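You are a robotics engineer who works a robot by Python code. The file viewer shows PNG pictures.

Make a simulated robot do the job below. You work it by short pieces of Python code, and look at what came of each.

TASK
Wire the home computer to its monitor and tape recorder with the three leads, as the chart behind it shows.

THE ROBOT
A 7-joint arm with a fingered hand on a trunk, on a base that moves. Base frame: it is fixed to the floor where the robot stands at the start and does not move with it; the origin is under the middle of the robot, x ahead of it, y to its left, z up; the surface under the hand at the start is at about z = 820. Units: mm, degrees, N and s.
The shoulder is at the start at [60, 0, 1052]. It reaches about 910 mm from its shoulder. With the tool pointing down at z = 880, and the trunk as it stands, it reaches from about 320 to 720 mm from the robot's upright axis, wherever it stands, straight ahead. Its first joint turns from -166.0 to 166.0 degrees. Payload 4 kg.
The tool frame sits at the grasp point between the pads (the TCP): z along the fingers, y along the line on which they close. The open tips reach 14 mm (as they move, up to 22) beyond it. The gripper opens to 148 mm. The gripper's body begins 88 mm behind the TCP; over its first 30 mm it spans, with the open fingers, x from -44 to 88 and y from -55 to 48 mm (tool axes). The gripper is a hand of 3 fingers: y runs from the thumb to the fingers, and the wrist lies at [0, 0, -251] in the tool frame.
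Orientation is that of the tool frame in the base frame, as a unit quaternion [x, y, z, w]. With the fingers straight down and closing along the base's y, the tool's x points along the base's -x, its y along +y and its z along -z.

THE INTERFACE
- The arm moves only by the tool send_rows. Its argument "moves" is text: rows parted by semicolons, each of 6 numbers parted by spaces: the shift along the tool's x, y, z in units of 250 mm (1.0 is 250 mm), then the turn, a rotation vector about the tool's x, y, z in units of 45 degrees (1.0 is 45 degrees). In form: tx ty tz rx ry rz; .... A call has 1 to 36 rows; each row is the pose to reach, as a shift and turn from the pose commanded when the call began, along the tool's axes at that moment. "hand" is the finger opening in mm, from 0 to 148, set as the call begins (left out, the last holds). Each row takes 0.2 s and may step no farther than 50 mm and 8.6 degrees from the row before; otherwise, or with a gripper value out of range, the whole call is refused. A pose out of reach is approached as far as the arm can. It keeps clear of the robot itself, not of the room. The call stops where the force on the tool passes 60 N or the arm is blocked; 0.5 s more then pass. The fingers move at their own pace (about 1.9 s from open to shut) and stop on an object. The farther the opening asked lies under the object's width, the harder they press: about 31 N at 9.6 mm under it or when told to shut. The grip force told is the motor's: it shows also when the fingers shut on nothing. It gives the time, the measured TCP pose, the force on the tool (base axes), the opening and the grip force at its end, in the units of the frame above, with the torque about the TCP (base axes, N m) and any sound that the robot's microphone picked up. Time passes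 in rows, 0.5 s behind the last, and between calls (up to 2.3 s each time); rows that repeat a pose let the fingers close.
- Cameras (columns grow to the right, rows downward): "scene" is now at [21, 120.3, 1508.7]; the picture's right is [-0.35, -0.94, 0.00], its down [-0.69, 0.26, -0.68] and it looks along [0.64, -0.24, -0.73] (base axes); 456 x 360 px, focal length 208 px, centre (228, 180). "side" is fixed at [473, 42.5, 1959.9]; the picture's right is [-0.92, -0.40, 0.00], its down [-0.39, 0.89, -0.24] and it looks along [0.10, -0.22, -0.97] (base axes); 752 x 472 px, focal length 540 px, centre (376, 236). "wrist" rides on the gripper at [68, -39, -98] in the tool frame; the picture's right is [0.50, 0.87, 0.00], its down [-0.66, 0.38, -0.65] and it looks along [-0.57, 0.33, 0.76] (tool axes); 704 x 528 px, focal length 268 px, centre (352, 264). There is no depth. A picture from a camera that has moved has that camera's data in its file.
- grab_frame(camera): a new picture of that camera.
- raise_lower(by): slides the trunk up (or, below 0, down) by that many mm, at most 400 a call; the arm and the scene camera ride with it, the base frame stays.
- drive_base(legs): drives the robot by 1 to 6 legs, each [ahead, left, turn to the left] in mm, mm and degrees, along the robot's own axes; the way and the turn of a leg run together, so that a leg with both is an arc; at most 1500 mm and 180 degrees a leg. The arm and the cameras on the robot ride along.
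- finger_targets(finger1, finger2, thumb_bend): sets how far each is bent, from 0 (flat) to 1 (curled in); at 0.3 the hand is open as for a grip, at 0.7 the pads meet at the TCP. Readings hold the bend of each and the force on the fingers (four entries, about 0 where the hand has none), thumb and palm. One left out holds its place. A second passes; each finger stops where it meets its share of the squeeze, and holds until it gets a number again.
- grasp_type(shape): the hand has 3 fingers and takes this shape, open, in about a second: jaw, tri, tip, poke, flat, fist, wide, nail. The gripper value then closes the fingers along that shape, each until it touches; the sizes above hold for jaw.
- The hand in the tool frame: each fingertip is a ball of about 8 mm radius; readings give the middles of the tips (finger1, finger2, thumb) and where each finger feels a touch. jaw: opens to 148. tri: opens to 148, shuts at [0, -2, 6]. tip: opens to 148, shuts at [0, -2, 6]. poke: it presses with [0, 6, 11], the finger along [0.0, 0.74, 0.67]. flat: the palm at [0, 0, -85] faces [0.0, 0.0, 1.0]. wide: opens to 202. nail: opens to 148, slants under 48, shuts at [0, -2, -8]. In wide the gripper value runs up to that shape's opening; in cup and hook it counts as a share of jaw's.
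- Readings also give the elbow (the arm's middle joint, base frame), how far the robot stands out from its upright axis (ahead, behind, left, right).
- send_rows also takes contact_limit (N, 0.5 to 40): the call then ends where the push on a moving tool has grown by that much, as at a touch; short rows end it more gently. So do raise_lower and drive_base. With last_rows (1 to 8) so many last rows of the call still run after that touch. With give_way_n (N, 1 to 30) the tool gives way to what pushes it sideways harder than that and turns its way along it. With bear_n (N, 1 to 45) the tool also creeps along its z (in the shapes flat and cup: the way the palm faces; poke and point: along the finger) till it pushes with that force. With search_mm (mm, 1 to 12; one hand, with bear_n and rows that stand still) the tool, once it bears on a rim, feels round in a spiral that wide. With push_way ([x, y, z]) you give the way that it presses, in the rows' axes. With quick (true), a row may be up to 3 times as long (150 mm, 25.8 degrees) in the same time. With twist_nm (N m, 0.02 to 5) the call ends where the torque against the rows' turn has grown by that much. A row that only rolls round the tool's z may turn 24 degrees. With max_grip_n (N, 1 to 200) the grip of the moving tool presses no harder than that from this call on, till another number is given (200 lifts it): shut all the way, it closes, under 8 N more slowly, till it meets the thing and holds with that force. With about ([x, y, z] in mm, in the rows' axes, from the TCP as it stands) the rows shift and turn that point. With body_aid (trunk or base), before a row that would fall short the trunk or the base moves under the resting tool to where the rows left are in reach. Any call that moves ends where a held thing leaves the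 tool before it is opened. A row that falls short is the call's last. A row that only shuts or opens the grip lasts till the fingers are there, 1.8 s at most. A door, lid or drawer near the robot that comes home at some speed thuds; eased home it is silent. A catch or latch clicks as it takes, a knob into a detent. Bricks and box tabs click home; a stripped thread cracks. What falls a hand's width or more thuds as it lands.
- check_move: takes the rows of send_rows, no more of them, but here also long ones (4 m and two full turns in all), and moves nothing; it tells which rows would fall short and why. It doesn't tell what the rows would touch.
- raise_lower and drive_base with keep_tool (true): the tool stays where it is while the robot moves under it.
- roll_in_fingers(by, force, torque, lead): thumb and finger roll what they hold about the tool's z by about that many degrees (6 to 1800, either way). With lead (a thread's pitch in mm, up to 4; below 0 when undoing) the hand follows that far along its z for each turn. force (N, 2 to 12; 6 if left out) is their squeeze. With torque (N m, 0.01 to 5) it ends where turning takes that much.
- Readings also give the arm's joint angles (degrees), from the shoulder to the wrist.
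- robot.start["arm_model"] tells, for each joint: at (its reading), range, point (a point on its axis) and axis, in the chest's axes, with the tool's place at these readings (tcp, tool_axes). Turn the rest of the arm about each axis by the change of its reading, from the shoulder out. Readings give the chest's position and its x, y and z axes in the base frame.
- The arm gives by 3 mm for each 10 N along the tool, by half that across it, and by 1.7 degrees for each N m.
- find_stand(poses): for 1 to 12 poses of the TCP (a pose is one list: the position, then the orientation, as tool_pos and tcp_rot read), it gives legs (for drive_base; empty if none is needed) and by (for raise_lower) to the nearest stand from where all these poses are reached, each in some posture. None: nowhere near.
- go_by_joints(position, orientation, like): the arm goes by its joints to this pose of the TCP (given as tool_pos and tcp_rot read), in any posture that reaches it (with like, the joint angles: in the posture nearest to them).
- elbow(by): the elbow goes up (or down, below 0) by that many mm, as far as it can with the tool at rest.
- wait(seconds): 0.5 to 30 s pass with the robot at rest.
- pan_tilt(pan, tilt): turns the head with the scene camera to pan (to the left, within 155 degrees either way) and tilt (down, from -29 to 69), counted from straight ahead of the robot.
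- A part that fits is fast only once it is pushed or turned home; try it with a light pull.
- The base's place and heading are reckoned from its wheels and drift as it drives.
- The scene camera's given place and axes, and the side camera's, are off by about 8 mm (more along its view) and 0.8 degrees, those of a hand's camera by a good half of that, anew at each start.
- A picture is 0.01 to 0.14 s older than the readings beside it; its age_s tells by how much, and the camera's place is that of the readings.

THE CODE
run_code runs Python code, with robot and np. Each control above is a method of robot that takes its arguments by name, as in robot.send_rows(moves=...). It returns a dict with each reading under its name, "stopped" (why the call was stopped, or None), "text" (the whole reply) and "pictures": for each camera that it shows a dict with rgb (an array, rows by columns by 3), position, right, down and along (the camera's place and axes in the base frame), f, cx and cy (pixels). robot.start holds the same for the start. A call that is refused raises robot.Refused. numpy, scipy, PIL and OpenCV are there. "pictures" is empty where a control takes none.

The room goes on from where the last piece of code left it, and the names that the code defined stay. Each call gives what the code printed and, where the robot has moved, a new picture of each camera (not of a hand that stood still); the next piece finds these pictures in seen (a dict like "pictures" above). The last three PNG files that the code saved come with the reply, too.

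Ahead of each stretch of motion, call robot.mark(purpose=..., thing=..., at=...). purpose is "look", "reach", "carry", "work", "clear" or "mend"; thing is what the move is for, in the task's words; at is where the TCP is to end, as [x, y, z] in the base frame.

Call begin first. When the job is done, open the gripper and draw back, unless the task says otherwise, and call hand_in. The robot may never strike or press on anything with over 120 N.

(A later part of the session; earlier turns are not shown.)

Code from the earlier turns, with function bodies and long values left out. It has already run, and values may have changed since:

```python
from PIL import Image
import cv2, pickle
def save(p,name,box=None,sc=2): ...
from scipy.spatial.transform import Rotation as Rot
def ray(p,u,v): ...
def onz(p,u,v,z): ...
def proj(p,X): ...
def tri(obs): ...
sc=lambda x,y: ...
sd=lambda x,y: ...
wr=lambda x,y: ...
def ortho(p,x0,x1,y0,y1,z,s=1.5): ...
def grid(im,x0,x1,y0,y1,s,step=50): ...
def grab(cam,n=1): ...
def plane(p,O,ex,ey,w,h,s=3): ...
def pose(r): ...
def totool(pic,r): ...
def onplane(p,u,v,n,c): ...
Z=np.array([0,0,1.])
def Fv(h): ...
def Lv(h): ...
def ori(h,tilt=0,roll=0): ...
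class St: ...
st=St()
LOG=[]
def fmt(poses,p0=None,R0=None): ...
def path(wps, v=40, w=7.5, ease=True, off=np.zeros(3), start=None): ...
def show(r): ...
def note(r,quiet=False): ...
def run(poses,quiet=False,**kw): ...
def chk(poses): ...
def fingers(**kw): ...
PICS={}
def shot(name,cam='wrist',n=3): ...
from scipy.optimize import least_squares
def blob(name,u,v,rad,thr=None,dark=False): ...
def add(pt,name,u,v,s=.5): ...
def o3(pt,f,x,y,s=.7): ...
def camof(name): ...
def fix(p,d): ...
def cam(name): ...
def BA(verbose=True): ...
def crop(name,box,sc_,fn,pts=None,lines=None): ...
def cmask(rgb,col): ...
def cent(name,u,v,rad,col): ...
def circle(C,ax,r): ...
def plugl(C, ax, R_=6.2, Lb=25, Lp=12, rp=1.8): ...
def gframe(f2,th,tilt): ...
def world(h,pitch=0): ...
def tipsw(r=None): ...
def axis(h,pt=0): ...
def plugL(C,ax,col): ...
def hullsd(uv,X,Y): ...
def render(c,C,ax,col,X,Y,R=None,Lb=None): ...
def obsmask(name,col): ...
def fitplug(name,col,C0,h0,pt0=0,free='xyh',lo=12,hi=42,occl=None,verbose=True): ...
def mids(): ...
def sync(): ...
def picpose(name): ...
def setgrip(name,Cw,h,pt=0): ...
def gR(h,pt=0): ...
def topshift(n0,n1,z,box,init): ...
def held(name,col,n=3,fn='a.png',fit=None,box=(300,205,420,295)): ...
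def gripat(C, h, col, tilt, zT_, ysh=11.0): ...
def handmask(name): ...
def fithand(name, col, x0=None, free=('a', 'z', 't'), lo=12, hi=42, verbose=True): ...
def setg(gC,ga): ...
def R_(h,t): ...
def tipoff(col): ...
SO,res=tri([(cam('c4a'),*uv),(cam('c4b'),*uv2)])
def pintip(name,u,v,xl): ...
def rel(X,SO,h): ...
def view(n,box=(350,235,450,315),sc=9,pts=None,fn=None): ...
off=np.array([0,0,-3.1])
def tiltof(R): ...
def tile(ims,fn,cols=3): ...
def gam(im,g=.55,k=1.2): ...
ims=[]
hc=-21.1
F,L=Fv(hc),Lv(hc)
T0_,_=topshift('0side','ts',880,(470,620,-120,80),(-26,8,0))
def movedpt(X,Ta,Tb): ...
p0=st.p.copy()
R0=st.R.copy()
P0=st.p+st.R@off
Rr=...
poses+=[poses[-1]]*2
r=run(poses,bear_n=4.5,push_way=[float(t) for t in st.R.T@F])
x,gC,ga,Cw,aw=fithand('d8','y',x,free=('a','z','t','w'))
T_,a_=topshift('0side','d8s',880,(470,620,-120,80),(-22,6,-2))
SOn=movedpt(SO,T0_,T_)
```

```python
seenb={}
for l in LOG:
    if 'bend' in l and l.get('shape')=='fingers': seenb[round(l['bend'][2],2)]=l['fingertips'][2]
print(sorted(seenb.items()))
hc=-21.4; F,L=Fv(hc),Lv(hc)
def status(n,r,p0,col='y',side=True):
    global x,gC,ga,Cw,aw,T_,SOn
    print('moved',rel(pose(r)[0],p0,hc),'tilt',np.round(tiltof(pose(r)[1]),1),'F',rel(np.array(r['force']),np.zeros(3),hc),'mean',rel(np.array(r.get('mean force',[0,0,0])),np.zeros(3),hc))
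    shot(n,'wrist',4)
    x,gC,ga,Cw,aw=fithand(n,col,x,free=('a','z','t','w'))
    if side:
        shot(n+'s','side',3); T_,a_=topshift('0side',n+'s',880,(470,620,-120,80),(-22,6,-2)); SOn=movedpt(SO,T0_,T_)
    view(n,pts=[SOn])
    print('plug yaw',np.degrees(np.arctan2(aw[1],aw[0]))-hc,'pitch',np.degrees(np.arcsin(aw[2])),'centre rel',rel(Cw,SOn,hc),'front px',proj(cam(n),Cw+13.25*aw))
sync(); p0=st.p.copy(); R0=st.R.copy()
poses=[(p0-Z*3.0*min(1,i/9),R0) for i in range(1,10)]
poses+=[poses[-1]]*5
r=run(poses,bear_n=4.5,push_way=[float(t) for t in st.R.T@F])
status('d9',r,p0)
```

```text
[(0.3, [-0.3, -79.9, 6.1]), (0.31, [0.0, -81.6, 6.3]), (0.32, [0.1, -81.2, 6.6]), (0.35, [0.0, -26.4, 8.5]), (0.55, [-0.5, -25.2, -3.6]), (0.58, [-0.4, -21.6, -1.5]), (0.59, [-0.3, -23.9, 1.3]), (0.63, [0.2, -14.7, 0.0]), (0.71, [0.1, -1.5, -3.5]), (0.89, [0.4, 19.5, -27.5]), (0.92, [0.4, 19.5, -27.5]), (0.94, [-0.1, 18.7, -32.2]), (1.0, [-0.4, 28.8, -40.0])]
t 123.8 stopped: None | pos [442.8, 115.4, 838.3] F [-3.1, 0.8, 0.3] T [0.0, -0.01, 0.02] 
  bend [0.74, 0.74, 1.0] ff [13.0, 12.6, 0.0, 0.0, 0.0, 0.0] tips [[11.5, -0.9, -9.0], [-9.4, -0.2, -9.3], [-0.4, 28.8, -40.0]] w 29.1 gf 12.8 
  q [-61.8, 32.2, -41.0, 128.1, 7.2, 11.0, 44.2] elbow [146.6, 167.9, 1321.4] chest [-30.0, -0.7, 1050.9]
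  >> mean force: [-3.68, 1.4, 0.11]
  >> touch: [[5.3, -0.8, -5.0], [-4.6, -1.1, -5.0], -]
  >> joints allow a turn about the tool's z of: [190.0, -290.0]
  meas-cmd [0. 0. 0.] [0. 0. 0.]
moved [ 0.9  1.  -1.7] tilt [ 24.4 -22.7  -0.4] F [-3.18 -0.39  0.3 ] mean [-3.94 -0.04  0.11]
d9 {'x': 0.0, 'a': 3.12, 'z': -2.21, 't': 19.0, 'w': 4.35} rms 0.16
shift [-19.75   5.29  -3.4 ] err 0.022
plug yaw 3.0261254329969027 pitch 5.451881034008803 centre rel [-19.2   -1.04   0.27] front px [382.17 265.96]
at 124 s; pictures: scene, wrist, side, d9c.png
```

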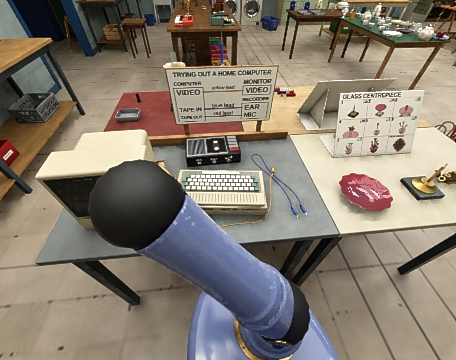

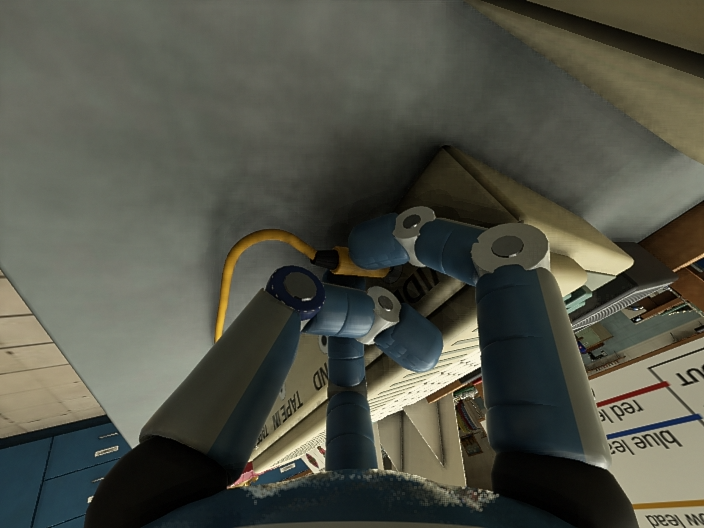

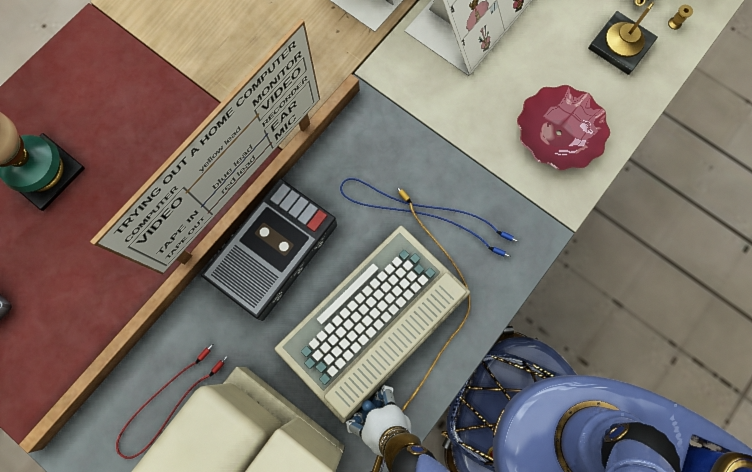

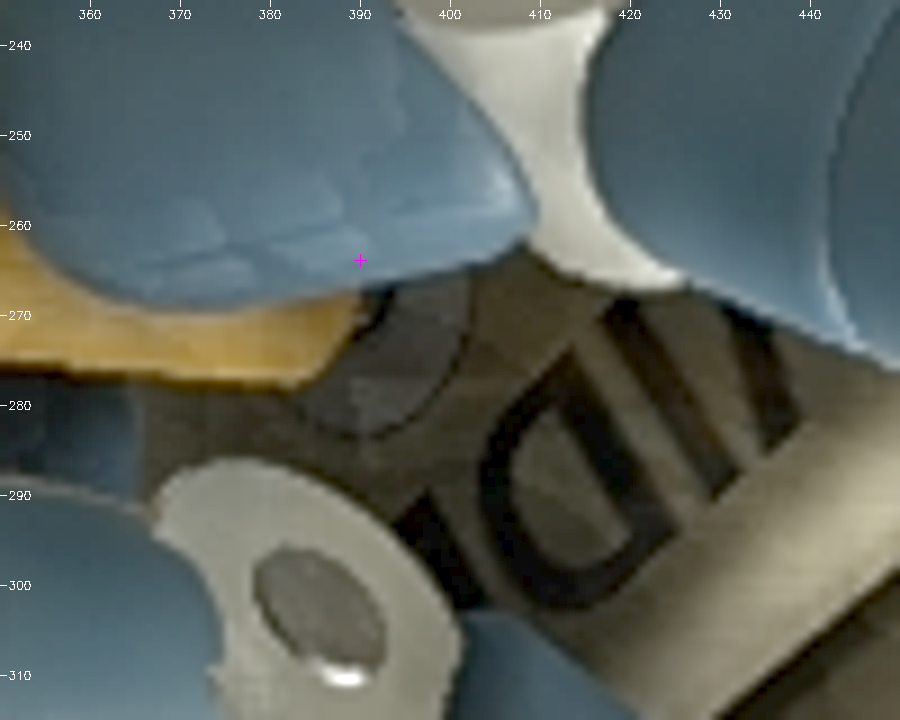

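```python
sync(); p0=st.p.copy(); R0=st.R.copy()
r=run(path([(p0+5*F+0.6*L+0.3*Z,R0)],v=2.5,ease=False))
status('d10',r,p0)
```

```text
t 124.6 stopped: None | pos [447.1, 114.4, 837.2] F [-4.3, 2.6, 0.4] T [-0.01, 0.02, 0.02] 
  bend [0.74, 0.74, 1.0] ff [13.9, 12.3, 0.1, 0.0, 0.0, 0.0] tips [[11.5, -0.9, -9.0], [-9.4, -0.2, -9.3], [-0.4, 28.8, -40.0]] w 29.1 gf 13.1 
  q [-60.7, 32.4, -40.4, 127.3, 7.2, 11.3, 43.8] elbow [149.2, 165.4, 1321.1] chest [-30.1, -0.6, 1050.9]
  >> touch: [[5.7, -1.2, -4.6], [-4.8, -0.7, -4.7], -]
  >> joints allow a turn about the tool's z of: [190.0, -290.0]
  meas-cmd [-0.57  0.27 -1.4 ] [0. 0. 0.]
moved [ 4.37  0.64 -1.1 ] tilt [ 24.4 -22.7  -0.4] F [-4.95  0.85  0.4 ] mean [0. 0. 0.]
d10 {'x': 0.0, 'a': 2.93, 'z': -2.27, 't': 19.19, 'w': 4.57} rms 0.172
shift [-17.39   4.09  -4.2 ] err 0.02
plug yaw 3.1064293564552443 pitch 5.146596839944681 centre rel [-18.42  -1.94  -0.11] front px [381.89 265.77]
at 125 s; pictures: scene, wrist, side, d10c.png
```

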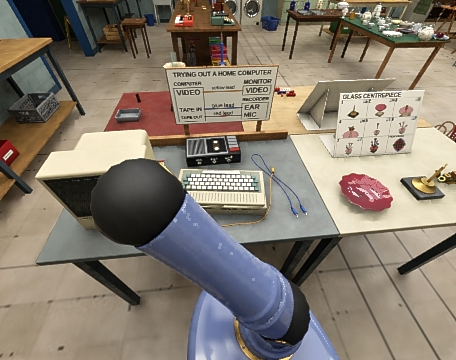

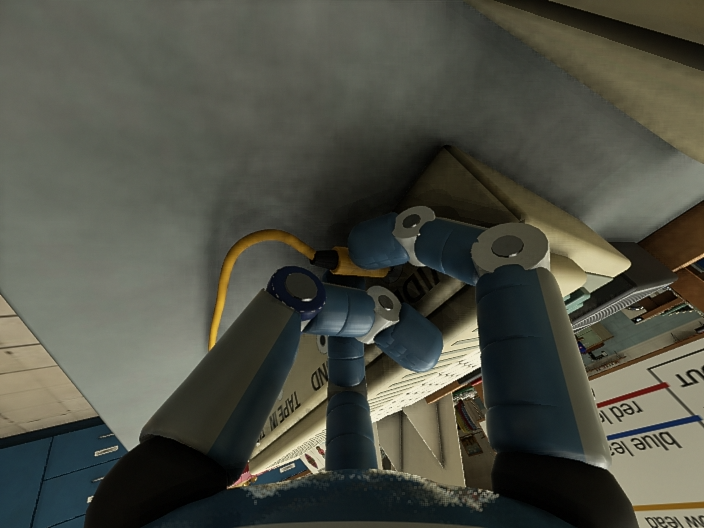

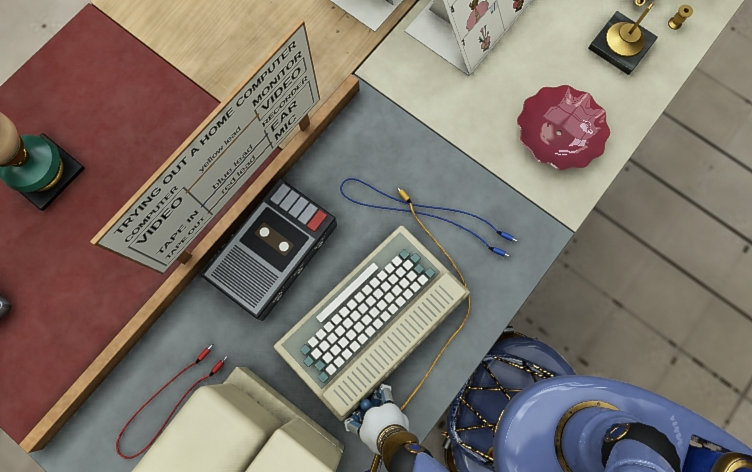

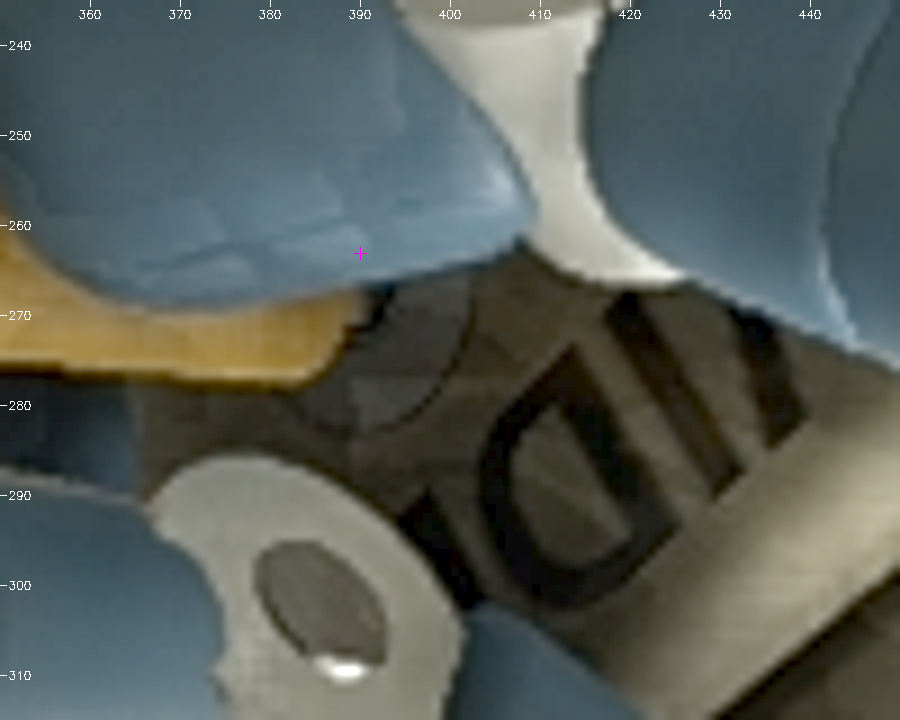

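```python
hc=-22.2; F,L=Fv(hc),Lv(hc)
p0=pose(st.r)[0]; R0=st.R.copy()
robot.mark(purpose='work',thing='light pull on the yellow plug in the computer VIDEO socket',at=[float(t) for t in p0-4*F])
poses=path([(st.p-4*F-0.4*L,R0)],v=1.0,ease=False); poses+=[poses[-1]]*2
r=run(poses)
status('d11',r,p0)
```

```text
t 126.1 stopped: None | pos [445.2, 115.0, 837.9] F [0.0, 1.5, 0.1] T [0.02, 0.06, 0.03] 
  bend [0.74, 0.74, 1.0] ff [14.2, 13.2, 0.0, 0.0, 0.1, 0.0] tips [[11.1, 0.1, -8.7], [-9.8, 1.1, -9.2], [-0.4, 28.8, -40.0]] w 29.3 gf 13.5 
  q [-61.2, 32.2, -40.7, 127.8, 7.2, 11.1, 43.9] elbow [148.4, 165.5, 1324.3] chest [-29.6, -0.7, 1050.9]
  >> mean force: [0.35, 1.58, -0.39]
  >> touch: [[6.2, 0.3, -5.0], [-5.3, 1.0, -5.3], -]
  >> joints allow a turn about the tool's z of: [190.0, -290.0]
  meas-cmd [ 1.38 -0.28 -0.7 ] [0. 0. 0.]
moved [-1.99 -0.16  0.7 ] tilt [ 24.4 -22.7  -0.4] F [-0.57  1.39  0.1 ] mean [-0.27  1.6  -0.39]
d11 {'x': 0.0, 'a': 4.71, 'z': -1.12, 't': 19.56, 'w': 5.71} rms 0.169
shift [-17.39   4.08  -4.19] err 0.02
plug yaw 5.055810077928477 pitch 4.820087295077141 centre rel [-19.56  -3.89   0.24] front px [384.86 265.12]
at 126 s; pictures: scene, wrist, side, d11c.png
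```

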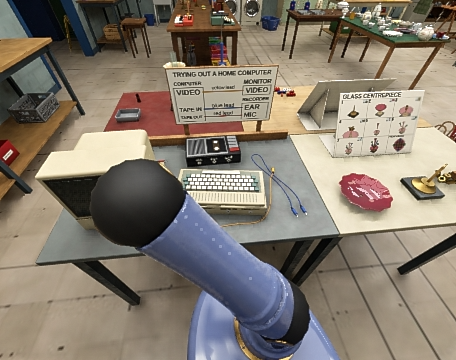

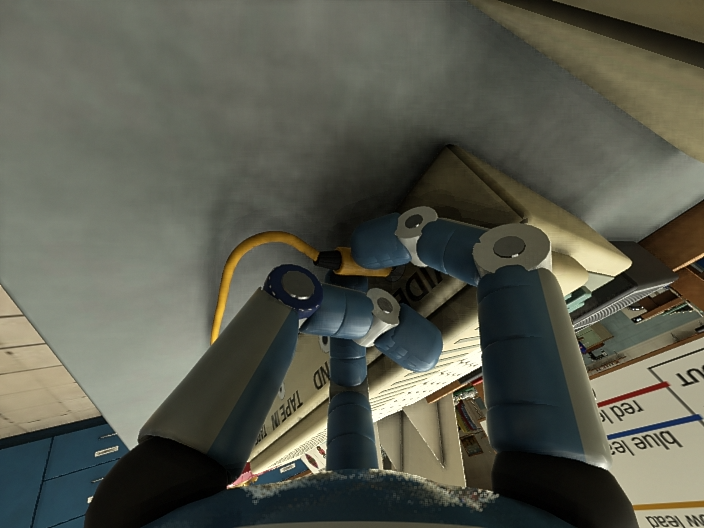

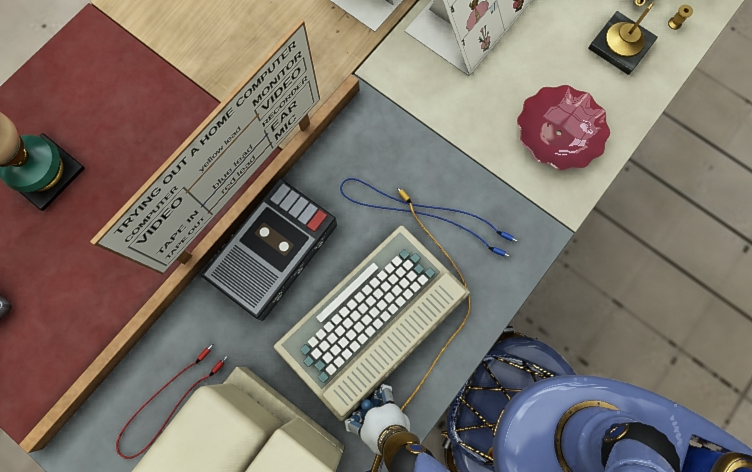

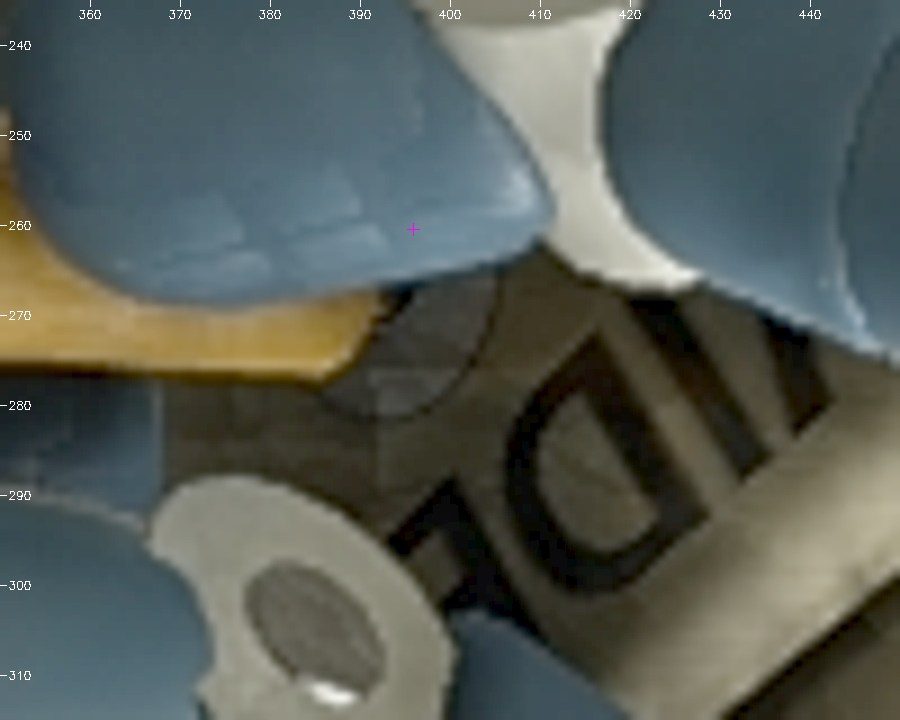

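```python
p0=pose(st.r)[0]; R0=st.R.copy()
poses=path([(st.p-2.6*F+1.6*L,R0)],v=0.8,ease=False); poses+=[poses[-1]]*2
r=run(poses)
status('d12',r,p0)
```

```text
t 127.4 stopped: None | pos [443.3, 117.1, 836.5] F [1.6, -2.1, 0.3] T [0.01, 0.01, -0.03] 
  bend [0.74, 0.74, 1.0] ff [13.3, 13.4, 0.0, 0.1, 0.1, 0.1] tips [[10.6, 1.3, -8.6], [-11.9, 2.0, -6.6], [-0.4, 28.8, -40.0]] w 27.9 gf 13.2 
  q [-61.8, 32.4, -40.9, 127.7, 7.4, 11.2, 44.3] elbow [147.1, 167.8, 1319.2] chest [-29.6, -1.0, 1050.9]
  >> mean force: [1.74, -1.43, 0.48]
  >> touch: [[4.6, 1.9, -4.3], [-4.8, 1.7, -3.0], -]
  >> joints allow a turn about the tool's z of: [190.0, -290.0]
  meas-cmd [ 1.28 -0.64 -2.1 ] [0. 0. 0.]
moved [-2.55  1.23 -1.4 ] tilt [ 24.4 -22.7  -0.4] F [ 2.27 -1.34  0.3 ] mean [ 2.15 -0.67  0.48]
d12 {'x': 0.0, 'a': 5.86, 'z': -1.82, 't': 18.67, 'w': 3.05} rms 0.182
shift [-17.39   4.08  -4.2 ] err 0.019
plug yaw 2.384845385305347 pitch 5.662048806019068 centre rel [-18.96  -0.18   1.48] front px [386.4  268.05]
at 127 s; pictures: scene, wrist, side, d12c.png
```

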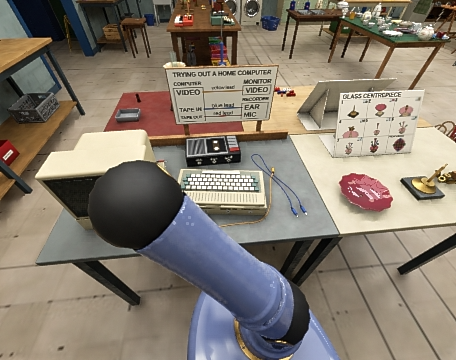

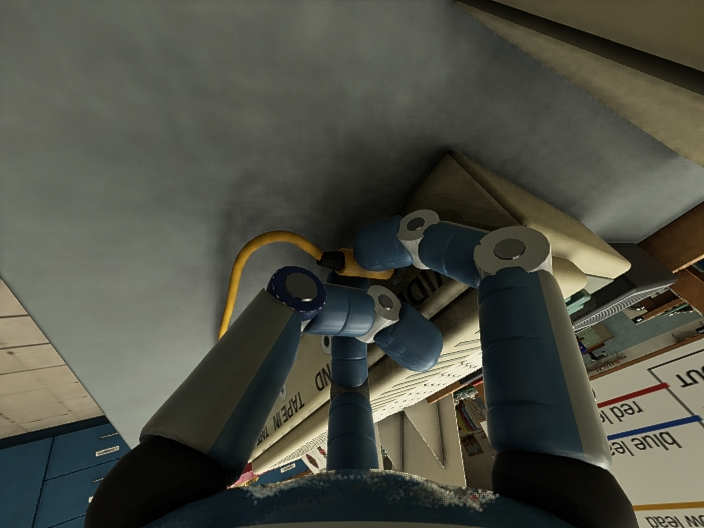

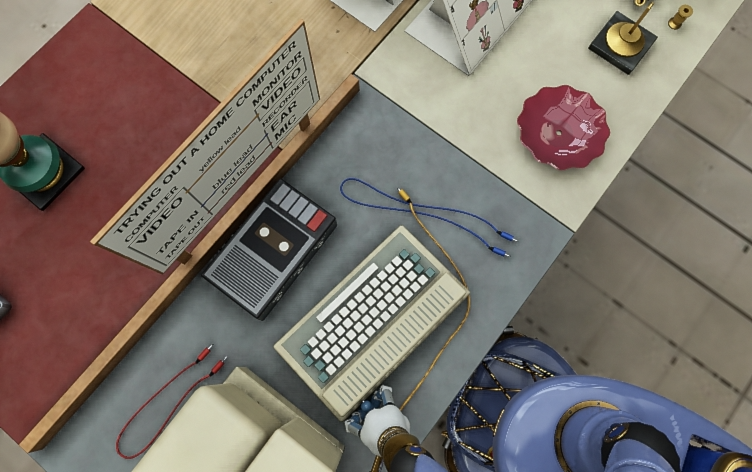

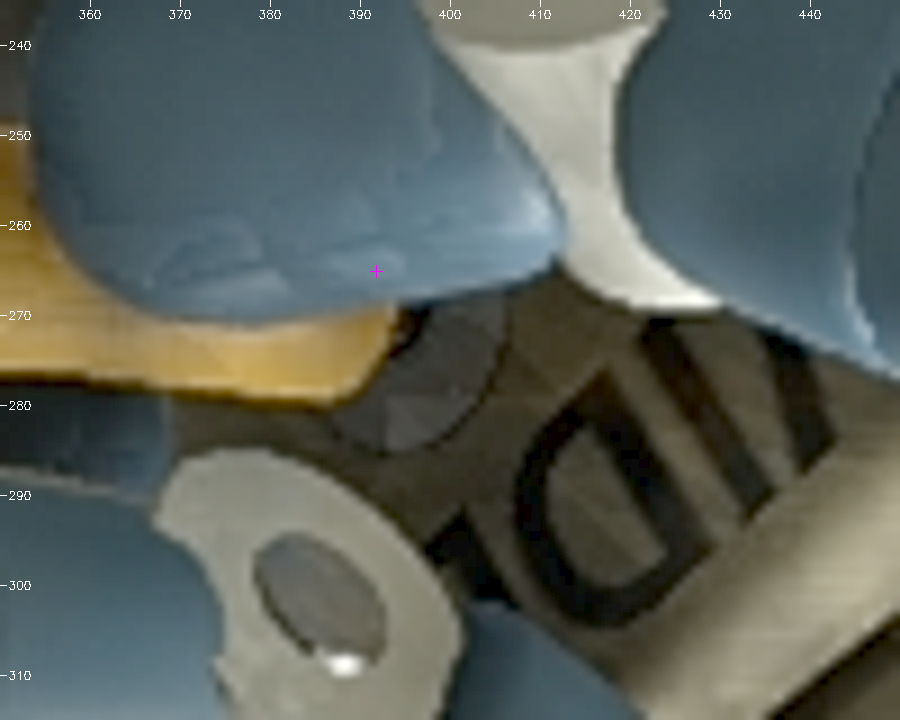

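```python
last=None
for l in LOG:
    if 'bend' in l:
        k=(tuple(l['bend']),l['shape'])
        if k!=last: print(l['t'],l['shape'],l['bend'],l['fingertips'],l['gripper_width'],l['finger forces'][:2],l['finger forces'][4])
        last=k
```

```text
1.3 fingers [0.7, 0.3, 0.32] [[9.1, 5.9, 3.3], [-71.3, 41.1, 6.6], [0.1, -81.2, 6.6]] 72.6 [0.1, 0.0] 0.0
4.6 fingers [1.0, 0.3, 0.31] [[-17.9, -11.2, -44.6], [-71.3, 41.1, 6.6], [0.1, -81.2, 6.6]] 74.1 [0.0, 0.0] 0.1
9.4 fingers [1.0, 0.31, 0.3] [[-17.9, -11.2, -44.6], [-67.8, 42.2, 7.1], [-0.3, -79.9, 6.1]] 73.5 [0.0, 3.2] 3.9
10.4 fingers [1.0, 0.29, 0.31] [[-17.9, -11.2, -44.6], [-72.3, 41.2, 6.7], [0.1, -82.4, 5.6]] 74.4 [0.0, 0.1] 0.1
14.0 fingers [1.0, 0.27, 0.31] [[-17.9, -11.2, -44.6], [-75.8, 40.0, 5.1], [0.0, -83.0, 5.8]] 75.3 [0.0, 3.6] 4.1
15.1 fingers [1.0, 0.28, 0.31] [[-17.9, -11.2, -44.6], [-72.4, 41.2, 5.4], [0.0, -81.6, 6.3]] 74.4 [0.0, 0.0] 0.1
16.4 fingers [1.0, 0.57, 0.35] [[-17.9, -11.2, -44.6], [-26.9, 15.3, 10.3], [0.0, -26.4, 8.5]] 42.8 [0.0, 0.1] 0.0
19.1 fingers [1.0, 0.62, 0.63] [[-17.9, -11.2, -44.6], [-20.4, 11.9, 5.9], [0.2, -14.7, 0.0]] 33.2 [0.0, 0.0] 0.0
19.9 fingers [1.0, 0.62, 0.59] [[-17.9, -11.2, -44.6], [-20.4, 11.9, 5.9], [-0.3, -23.9, 1.3]] 35.8 [0.0, 0.0] 0.0
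21.4 fingers [1.0, 0.62, 0.58] [[-17.9, -11.2, -44.6], [-20.4, 11.9, 5.9], [-0.4, -21.6, -1.5]] 32.8 [0.0, 0.0] 0.1
23.0 fingers [1.0, 0.62, 0.55] [[-17.9, -11.2, -44.6], [-19.6, 10.5, 5.9], [-0.5, -25.2, -3.6]] 31.7 [0.1, 0.3] 0.0
24.5 fingers [1.0, 0.61, 0.71] [[-17.9, -11.2, -44.6], [-20.8, 11.3, 9.8], [-0.5, 0.2, -3.8]] 31.7 [0.0, 8.7] 5.4
25.9 fingers [1.0, 0.65, 0.71] [[-17.9, -11.2, -44.6], [-14.3, 6.0, 7.9], [0.1, -1.5, -3.5]] 30.9 [0.1, 5.5] 0.0
30.6 jaw [0.54, 0.54, 0.53] [[33.0, 18.2, 5.3], [-33.2, 18.8, 6.1], [-0.8, -38.4, 5.9]] 60.5 [0.1, 0.1] 0.0
31.9 fingers [0.62, 0.62, 1.0] [[20.3, 11.4, 6.5], [-20.3, 11.1, 6.3], [-0.1, 28.1, -36.4]] 34.8 [0.1, 0.0] 0.1
36.0 fingers [0.69, 0.68, 1.0] [[10.1, 2.9, 6.2], [-10.9, 2.6, 5.8], [1.0, 27.8, -38.3]] 37.4 [8.8, 8.7] 0.1
37.3 fingers [0.71, 0.71, 1.0] [[5.3, 0.4, 4.4], [-5.7, 2.5, 4.0], [1.0, 27.8, -38.3]] 35.6 [0.0, 0.0] 0.1
39.6 nail [0.31, 0.31, 0.33] [[69.4, 40.5, 7.7], [-69.5, 39.8, 6.7], [0.6, -77.4, 7.5]] 137.6 [0.0, 0.1] 0.0
42.2 nail [0.68, 0.68, 0.55] [[19.1, 10.9, -8.9], [-18.4, 11.3, -8.1], [0.2, -23.7, -8.4]] 30.5 [0.1, 0.1] 0.1
43.4 fingers [0.69, 0.69, 1.0] [[17.5, 10.1, -8.7], [-17.2, 10.3, -8.8], [0.3, 27.3, -38.5]] 23.8 [0.0, 0.0] 0.0
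47.2 fingers [0.69, 0.7, 1.0] [[17.5, 10.1, -8.7], [-17.2, 10.3, -8.8], [0.7, 27.9, -37.5]] 23.4 [0.2, 1.2] 0.0
48.0 nail [0.72, 0.7, 0.86] [[12.2, 6.9, -8.0], [-16.0, 8.9, -7.1], [1.2, 8.1, -16.9]] 1.1 [0.0, 0.2] 8.7
48.7 nail [0.72, 0.7, 0.85] [[10.1, 4.4, -5.3], [-16.0, 8.9, -7.1], [0.5, 7.0, -15.3]] 0.2 [11.2, 0.0] 11.8
49.6 fingers [0.74, 0.68, 0.89] [[5.6, 4.7, -6.7], [-18.7, 10.3, -6.7], [0.4, 19.5, -27.5]] 11.1 [11.5, 1.7] 0.0
51.5 fingers [0.74, 0.69, 0.94] [[4.5, 3.2, -7.4], [-16.6, 10.8, -8.0], [0.4, 19.5, -27.5]] 13.2 [0.1, 0.0] 0.0
53.5 fingers [0.74, 0.69, 0.92] [[4.5, 3.2, -7.4], [-16.6, 10.8, -8.0], [0.4, 19.5, -27.5]] 12.9 [0.0, 0.1] 0.1
55.8 nail [0.7, 0.7, 0.57] [[15.9, 8.7, -7.4], [-16.1, 9.0, -7.5], [-0.3, -18.3, -7.9]] 21.1 [0.0, 0.0] 0.1
57.0 nail [0.71, 0.71, 0.59] [[14.7, 7.6, -8.2], [-13.8, 8.4, -8.8], [0.3, -16.8, -8.1]] 16.8 [0.0, 0.0] 0.0
61.7 nail [0.71, 0.71, 0.58] [[14.7, 7.6, -8.2], [-13.8, 8.4, -8.8], [0.0, -17.6, -8.5]] 18.2 [0.0, 0.0] 0.1
63.5 nail [0.71, 0.71, 0.59] [[14.7, 7.6, -8.2], [-13.8, 8.4, -8.8], [0.0, -15.7, -8.8]] 16.7 [0.0, 0.0] 0.0
66.0 nail [0.75, 0.74, 0.65] [[3.5, 4.0, -7.3], [-7.4, 2.9, -9.0], [0.5, -5.5, -8.6]] 0.0 [0.1, 0.1] 0.0
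67.7 nail [0.75, 0.74, 0.83] [[4.4, 4.3, -8.5], [-7.4, 2.9, -9.0], [-0.5, -4.7, -7.5]] 0.0 [0.0, 0.1] 0.0
69.4 nail [0.68, 0.68, 0.56] [[20.0, 11.0, -8.4], [-18.7, 11.3, -7.7], [-0.4, -21.3, -7.5]] 26.6 [0.0, 0.0] 0.0
70.7 fingers [0.68, 0.68, 0.94] [[20.0, 11.0, -8.4], [-18.7, 11.3, -7.7], [-0.1, 18.7, -32.2]] 16.6 [0.0, 0.0] 0.0
72.2 fingers [0.68, 0.68, 1.0] [[20.0, 11.0, -8.4], [-18.7, 11.3, -7.7], [-0.4, 28.7, -38.1]] 24.8 [0.0, 0.0] 0.0
74.2 fingers [0.7, 0.7, 1.0] [[14.3, 8.8, -6.4], [-15.2, 9.5, -6.8], [0.2, 27.6, -39.2]] 25.4 [2.9, 2.8] 0.0
76.7 fingers [0.68, 0.68, 1.0] [[16.4, 9.0, -4.8], [-16.8, 8.2, -4.6], [0.0, 27.4, -42.0]] 29.7 [0.0, 1.1] 0.0
78.2 fingers [0.68, 0.69, 1.0] [[16.4, 9.0, -4.8], [-15.8, 7.9, -5.0], [-0.6, 28.5, -39.1]] 28.2 [0.0, 0.1] 0.1
79.7 nail [0.71, 0.71, 0.59] [[14.5, 8.1, -8.1], [-14.2, 8.1, -8.0], [0.1, -16.3, -7.2]] 16.1 [0.0, 0.0] 0.0
80.8 fingers [0.71, 0.71, 1.0] [[14.5, 8.1, -8.1], [-14.2, 8.1, -8.0], [-0.2, 27.9, -36.3]] 23.0 [0.0, 0.0] 0.1
84.7 fingers [0.74, 0.74, 1.0] [[11.0, 1.9, -9.0], [-10.9, 2.1, -8.8], [-0.4, 28.8, -40.0]] 27.7 [12.5, 12.0] 0.0
90.4 fingers [0.74, 0.73, 1.0] [[9.8, 3.6, -9.0], [-11.2, 1.9, -7.6], [-0.4, 28.8, -40.0]] 26.9 [13.7, 14.0] 0.0
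101.9 fingers [0.74, 0.74, 1.0] [[9.8, 2.8, -7.6], [-11.3, 1.5, -8.6], [-0.4, 28.8, -40.0]] 27.2 [12.0, 11.7] 0.1
at 127 s; pictures: none, as the robot has not moved
```

```python
shot('e0s','side',8)
im=crop('e0s',(335,165,455,245),10,'e0c.png')
Cy,hy,_=fitplug('e0s','y',(575,-320,827),-30)
```

```text
e0s {'x': 565.25, 'y': -323.44, 'z': 827.0, 'h': -25.66, 'p': 0.0, 'R': 6.05, 'L': 26.5} rms 0.16
at 127 s; pictures: e0c.png
```

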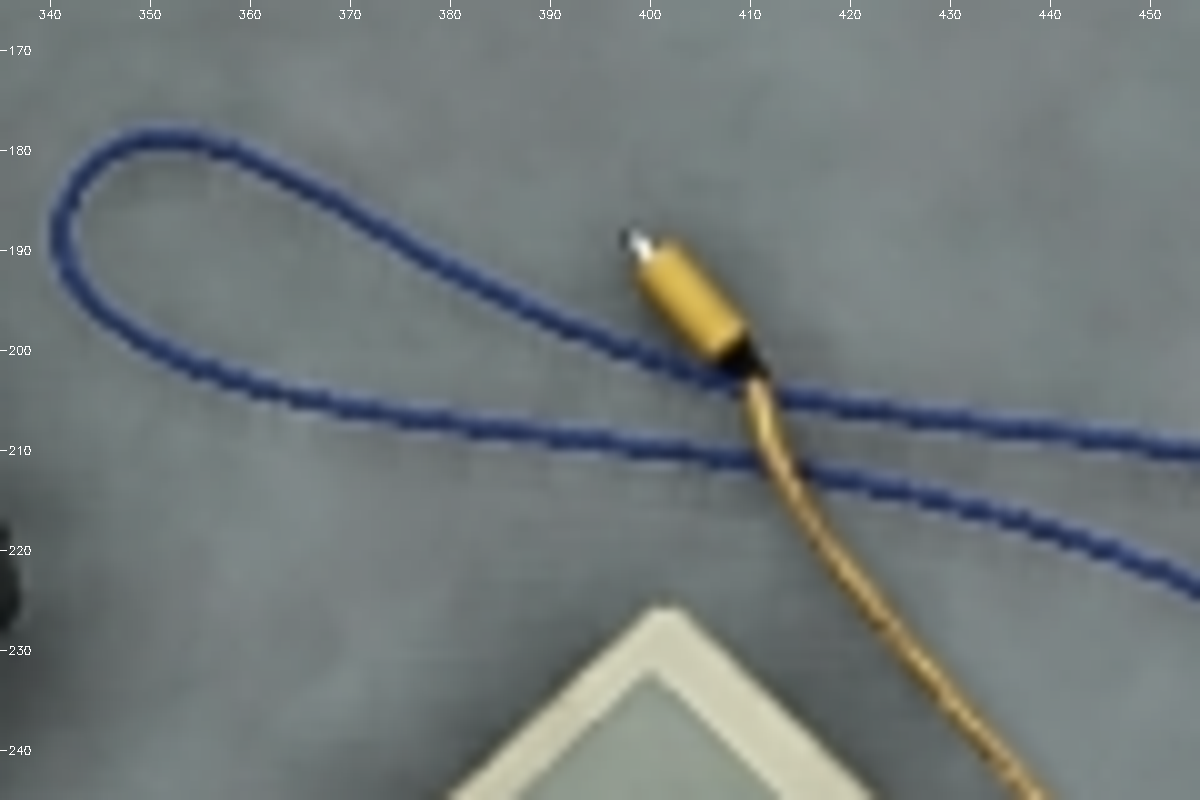

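```python
robot.mark(purpose='clear',thing='yellow plug in the computer VIDEO socket',at=[float(t) for t in st.p-st.R[:,2]*45])
r=fingers(finger1=0.70,finger2=0.70)
shot('e1','wrist',3); view('e1',box=(300,200,460,320),sc=6)
```

```text
t 128.4 stopped: None | pos [440.5, 117.4, 840.8] F [-6.8, 2.6, 8.8] T [0.0, -0.03, -0.01] 
  bend [0.71, 0.7, 1.0] ff [13.1, 12.4, 0.0, 0.0, 0.1, 0.0] tips [[10.3, 3.5, 2.2], [-9.7, 4.1, 2.0], [0.4, 28.8, -37.8]] w 33.2 gf 12.4 
  q [-62.8, 31.9, -41.6, 128.1, 7.2, 11.5, 44.5] elbow [143.7, 169.3, 1322.8] chest [-29.8, -0.2, 1051.5]
  >> mean force: [-3.15, 0.83, 5.85]
  >> touch: [[4.9, 3.2, 4.2], [-6.0, 2.6, 2.9], -]
at 128 s; pictures: scene, wrist, side, e1c.png
```

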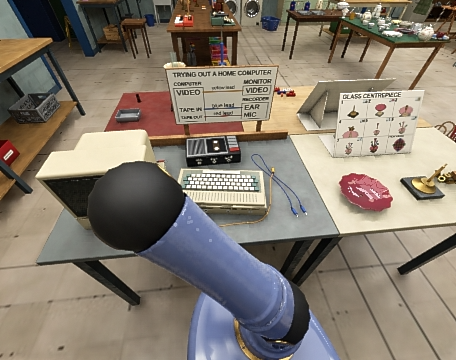

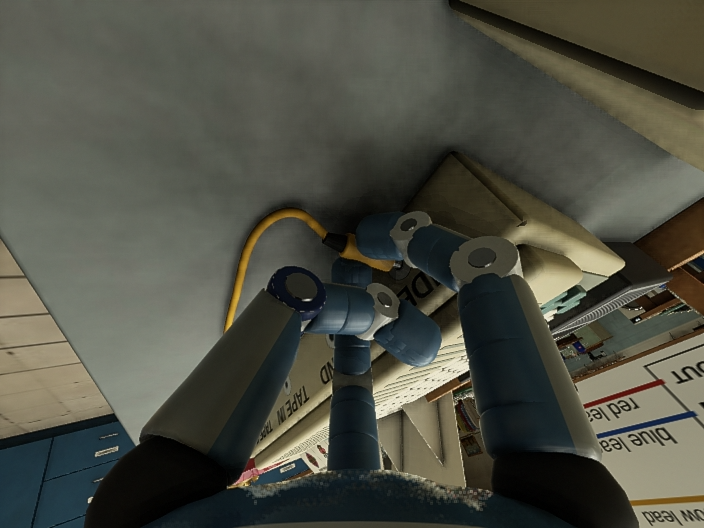

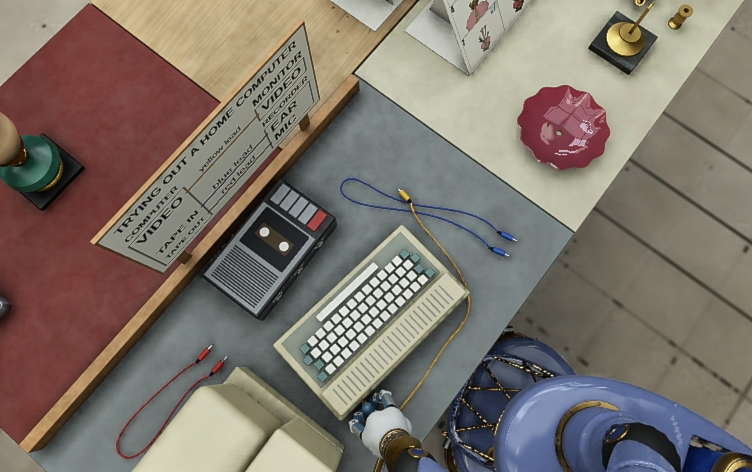

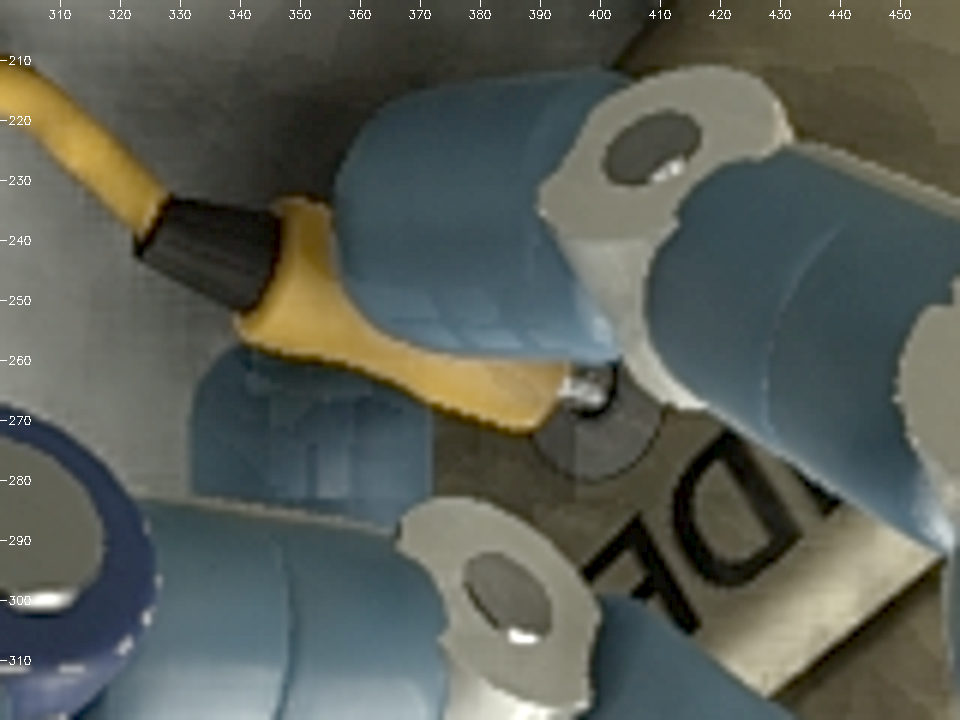

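```python
x.update(a=6,z=5,t=5)
status('e2',st.r,st.p)
print(st.p,pose(st.r)[0])
```

```text
moved [-1.28 -0.89  2.2 ] tilt [ 24.5 -22.5  -0.3] F [-7.28 -0.16  8.8 ] mean [-3.23 -0.42  5.85]
e2 {'x': 0.0, 'a': 7.97, 'z': 8.52, 't': 3.79, 'w': 2.63} rms 0.218
shift [-16.27   3.45  -4.59] err 0.016
plug yaw 2.378071394242145 pitch 20.581281238312208 centre rel [-19.67  -0.93  -5.42] front px [389.42 261.31]
[442.02 117.74 838.6 ] [440.5 117.4 840.8]
at 128 s; pictures: e2c.png
```

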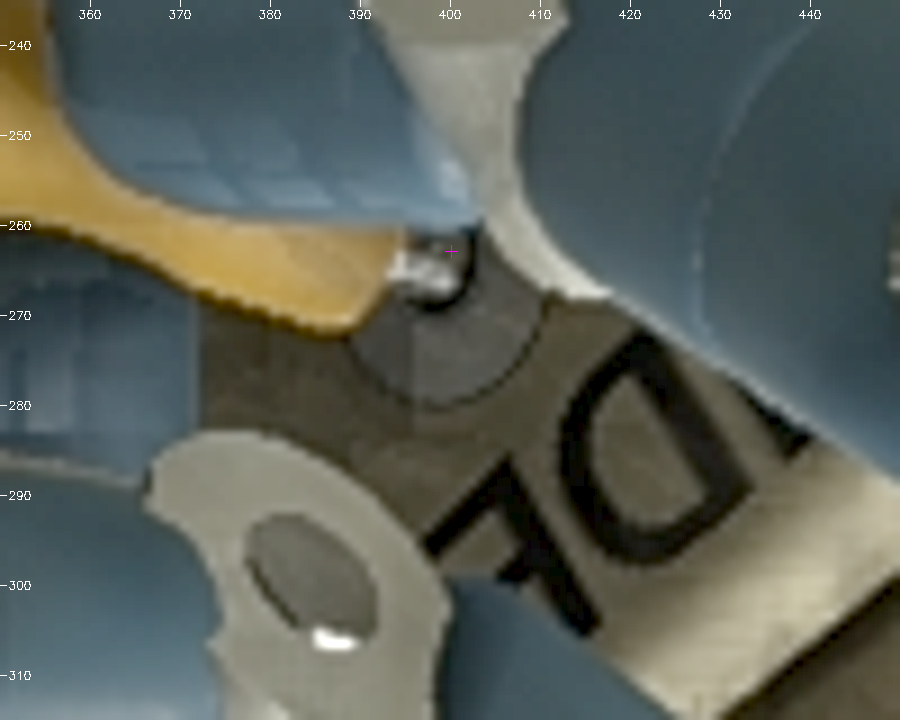

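```python
hc=-22.5; F,L=Fv(hc),Lv(hc)
p0=pose(st.r)[0]; R0=st.R.copy()
tgt=st.p+9.8*Z-1.0*F
robot.mark(purpose='mend',thing='yellow plug in the computer VIDEO socket',at=[float(t) for t in tgt])
poses=path([(tgt,R0)],v=2.5,ease=False); poses+=[poses[-1]]*2
r=run(poses)
x.update(t=15)
status('e3',r,p0)
```

```text
t 129.7 stopped: None | pos [440.3, 118.9, 847.3] F [-4.6, 2.6, -1.3] T [0.0, 0.02, 0.01] 
  bend [0.7, 0.7, 1.0] ff [9.6, 9.6, 0.0, 0.0, 0.0, 0.0] tips [[10.0, 2.4, 3.2], [-10.4, 5.5, 2.7], [0.4, 28.8, -37.8]] w 34.6 gf 9.3 
  q [-63.7, 30.9, -42.6, 127.9, 6.8, 12.9, 44.6] elbow [140.2, 164.5, 1326.4] chest [-29.4, -1.2, 1052.5]
  >> mean force: [-4.81, 1.59, -1.34]
  >> touch: [[5.0, 4.0, 8.8], [-4.9, 5.4, 8.6], -]
  >> joints allow a turn about the tool's z of: [190.0, -280.0]
  meas-cmd [-0.79  0.78 -1.1 ] [-0.06  0.09 -0.02]
moved [-0.76  1.31  6.5 ] tilt [ 24.3 -22.7  -0.5] F [-5.24  0.64 -1.3 ] mean [-5.05 -0.37 -1.34]
e3 {'x': 0.0, 'a': 7.49, 'z': 12.02, 't': 10.76, 'w': 6.53} rms 0.19
shift [-15.09   2.85  -4.96] err 0.017
plug yaw 6.478549649982128 pitch 13.285138325421165 centre rel [-21.53  -2.1   -1.33] front px [388.23 253.48]
at 130 s; pictures: scene, wrist, side, e3c.png
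```

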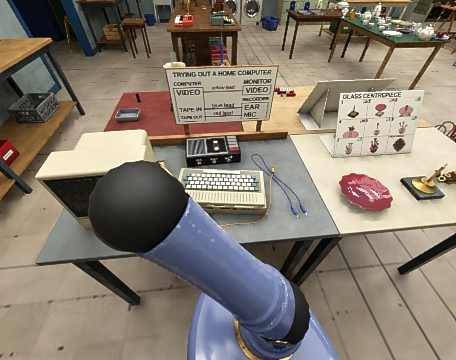

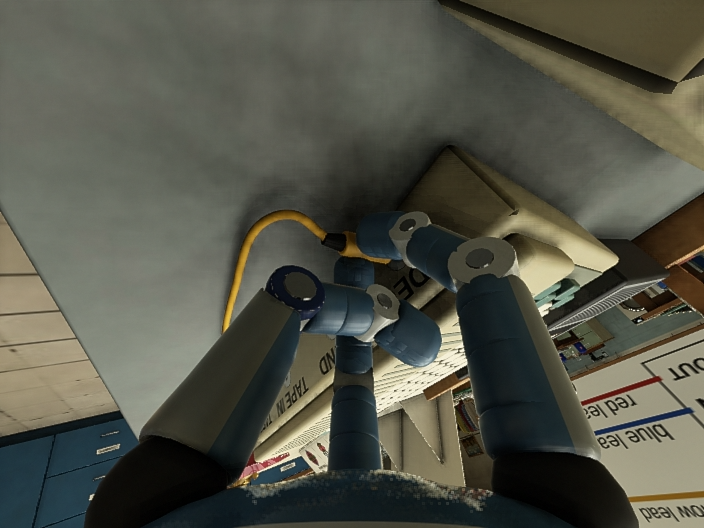

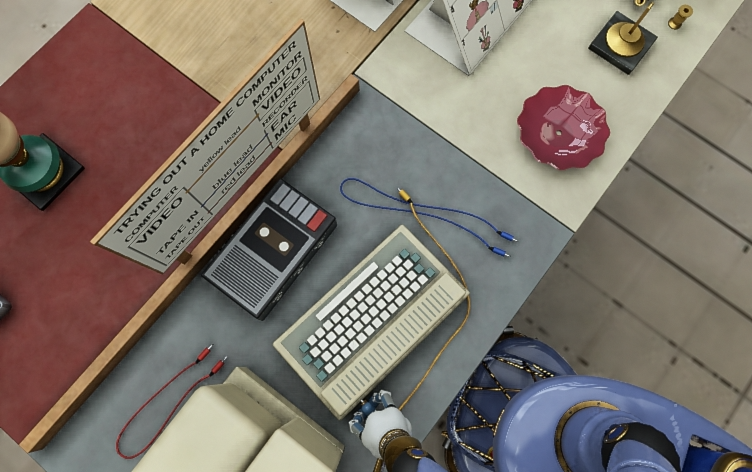

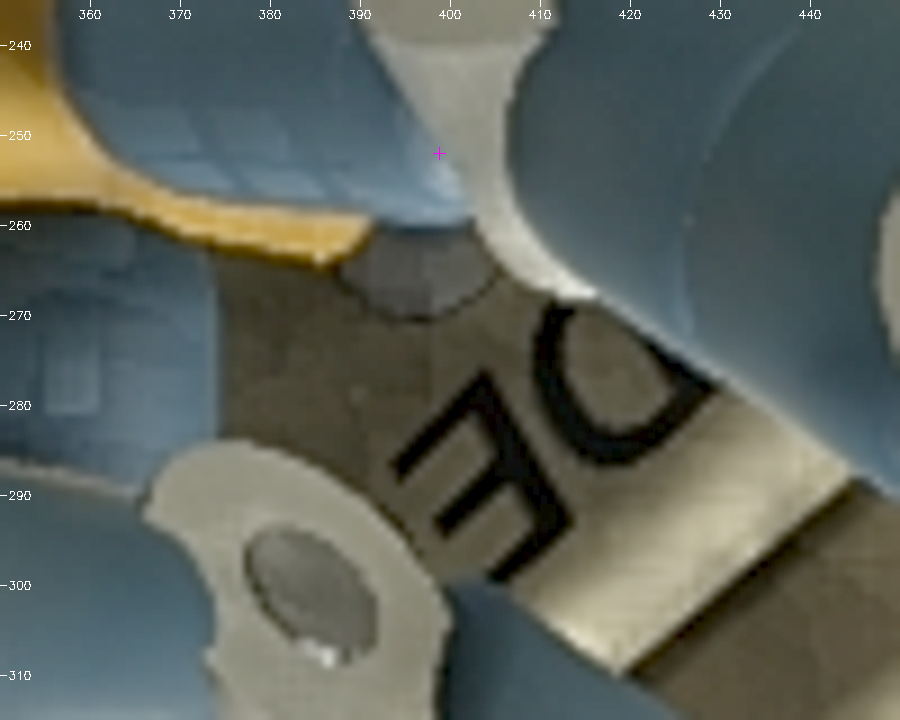

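```python
robot.mark(purpose='clear',thing='yellow plug in the computer VIDEO socket',at=[float(t) for t in st.p-st.R[:,2]*45])
r=fingers(finger1=0.64,finger2=0.64)
shot('e4','wrist',3); view('e4',box=(300,200,460,320),sc=6)
```

```text
t 131.1 stopped: None | pos [442.9, 117.2, 847.0] F [-0.5, -1.1, -0.7] T [0.0, -0.01, -0.01] 
  bend [0.64, 0.64, 1.0] ff [0.0, 0.0, 0.0, 0.0, 0.0, 0.1] tips [[17.7, 9.0, 6.4], [-16.8, 10.6, 5.4], [0.2, 27.6, -40.5]] w 37.0 gf 0.1 
  q [-63.6, 31.0, -42.7, 127.8, 6.7, 12.7, 44.6] elbow [143.3, 164.0, 1323.9] chest [-29.1, -1.4, 1052.5]
  >> mean force: [-0.96, 0.56, -0.35]
at 131 s; pictures: scene, wrist, side, e4c.png
```

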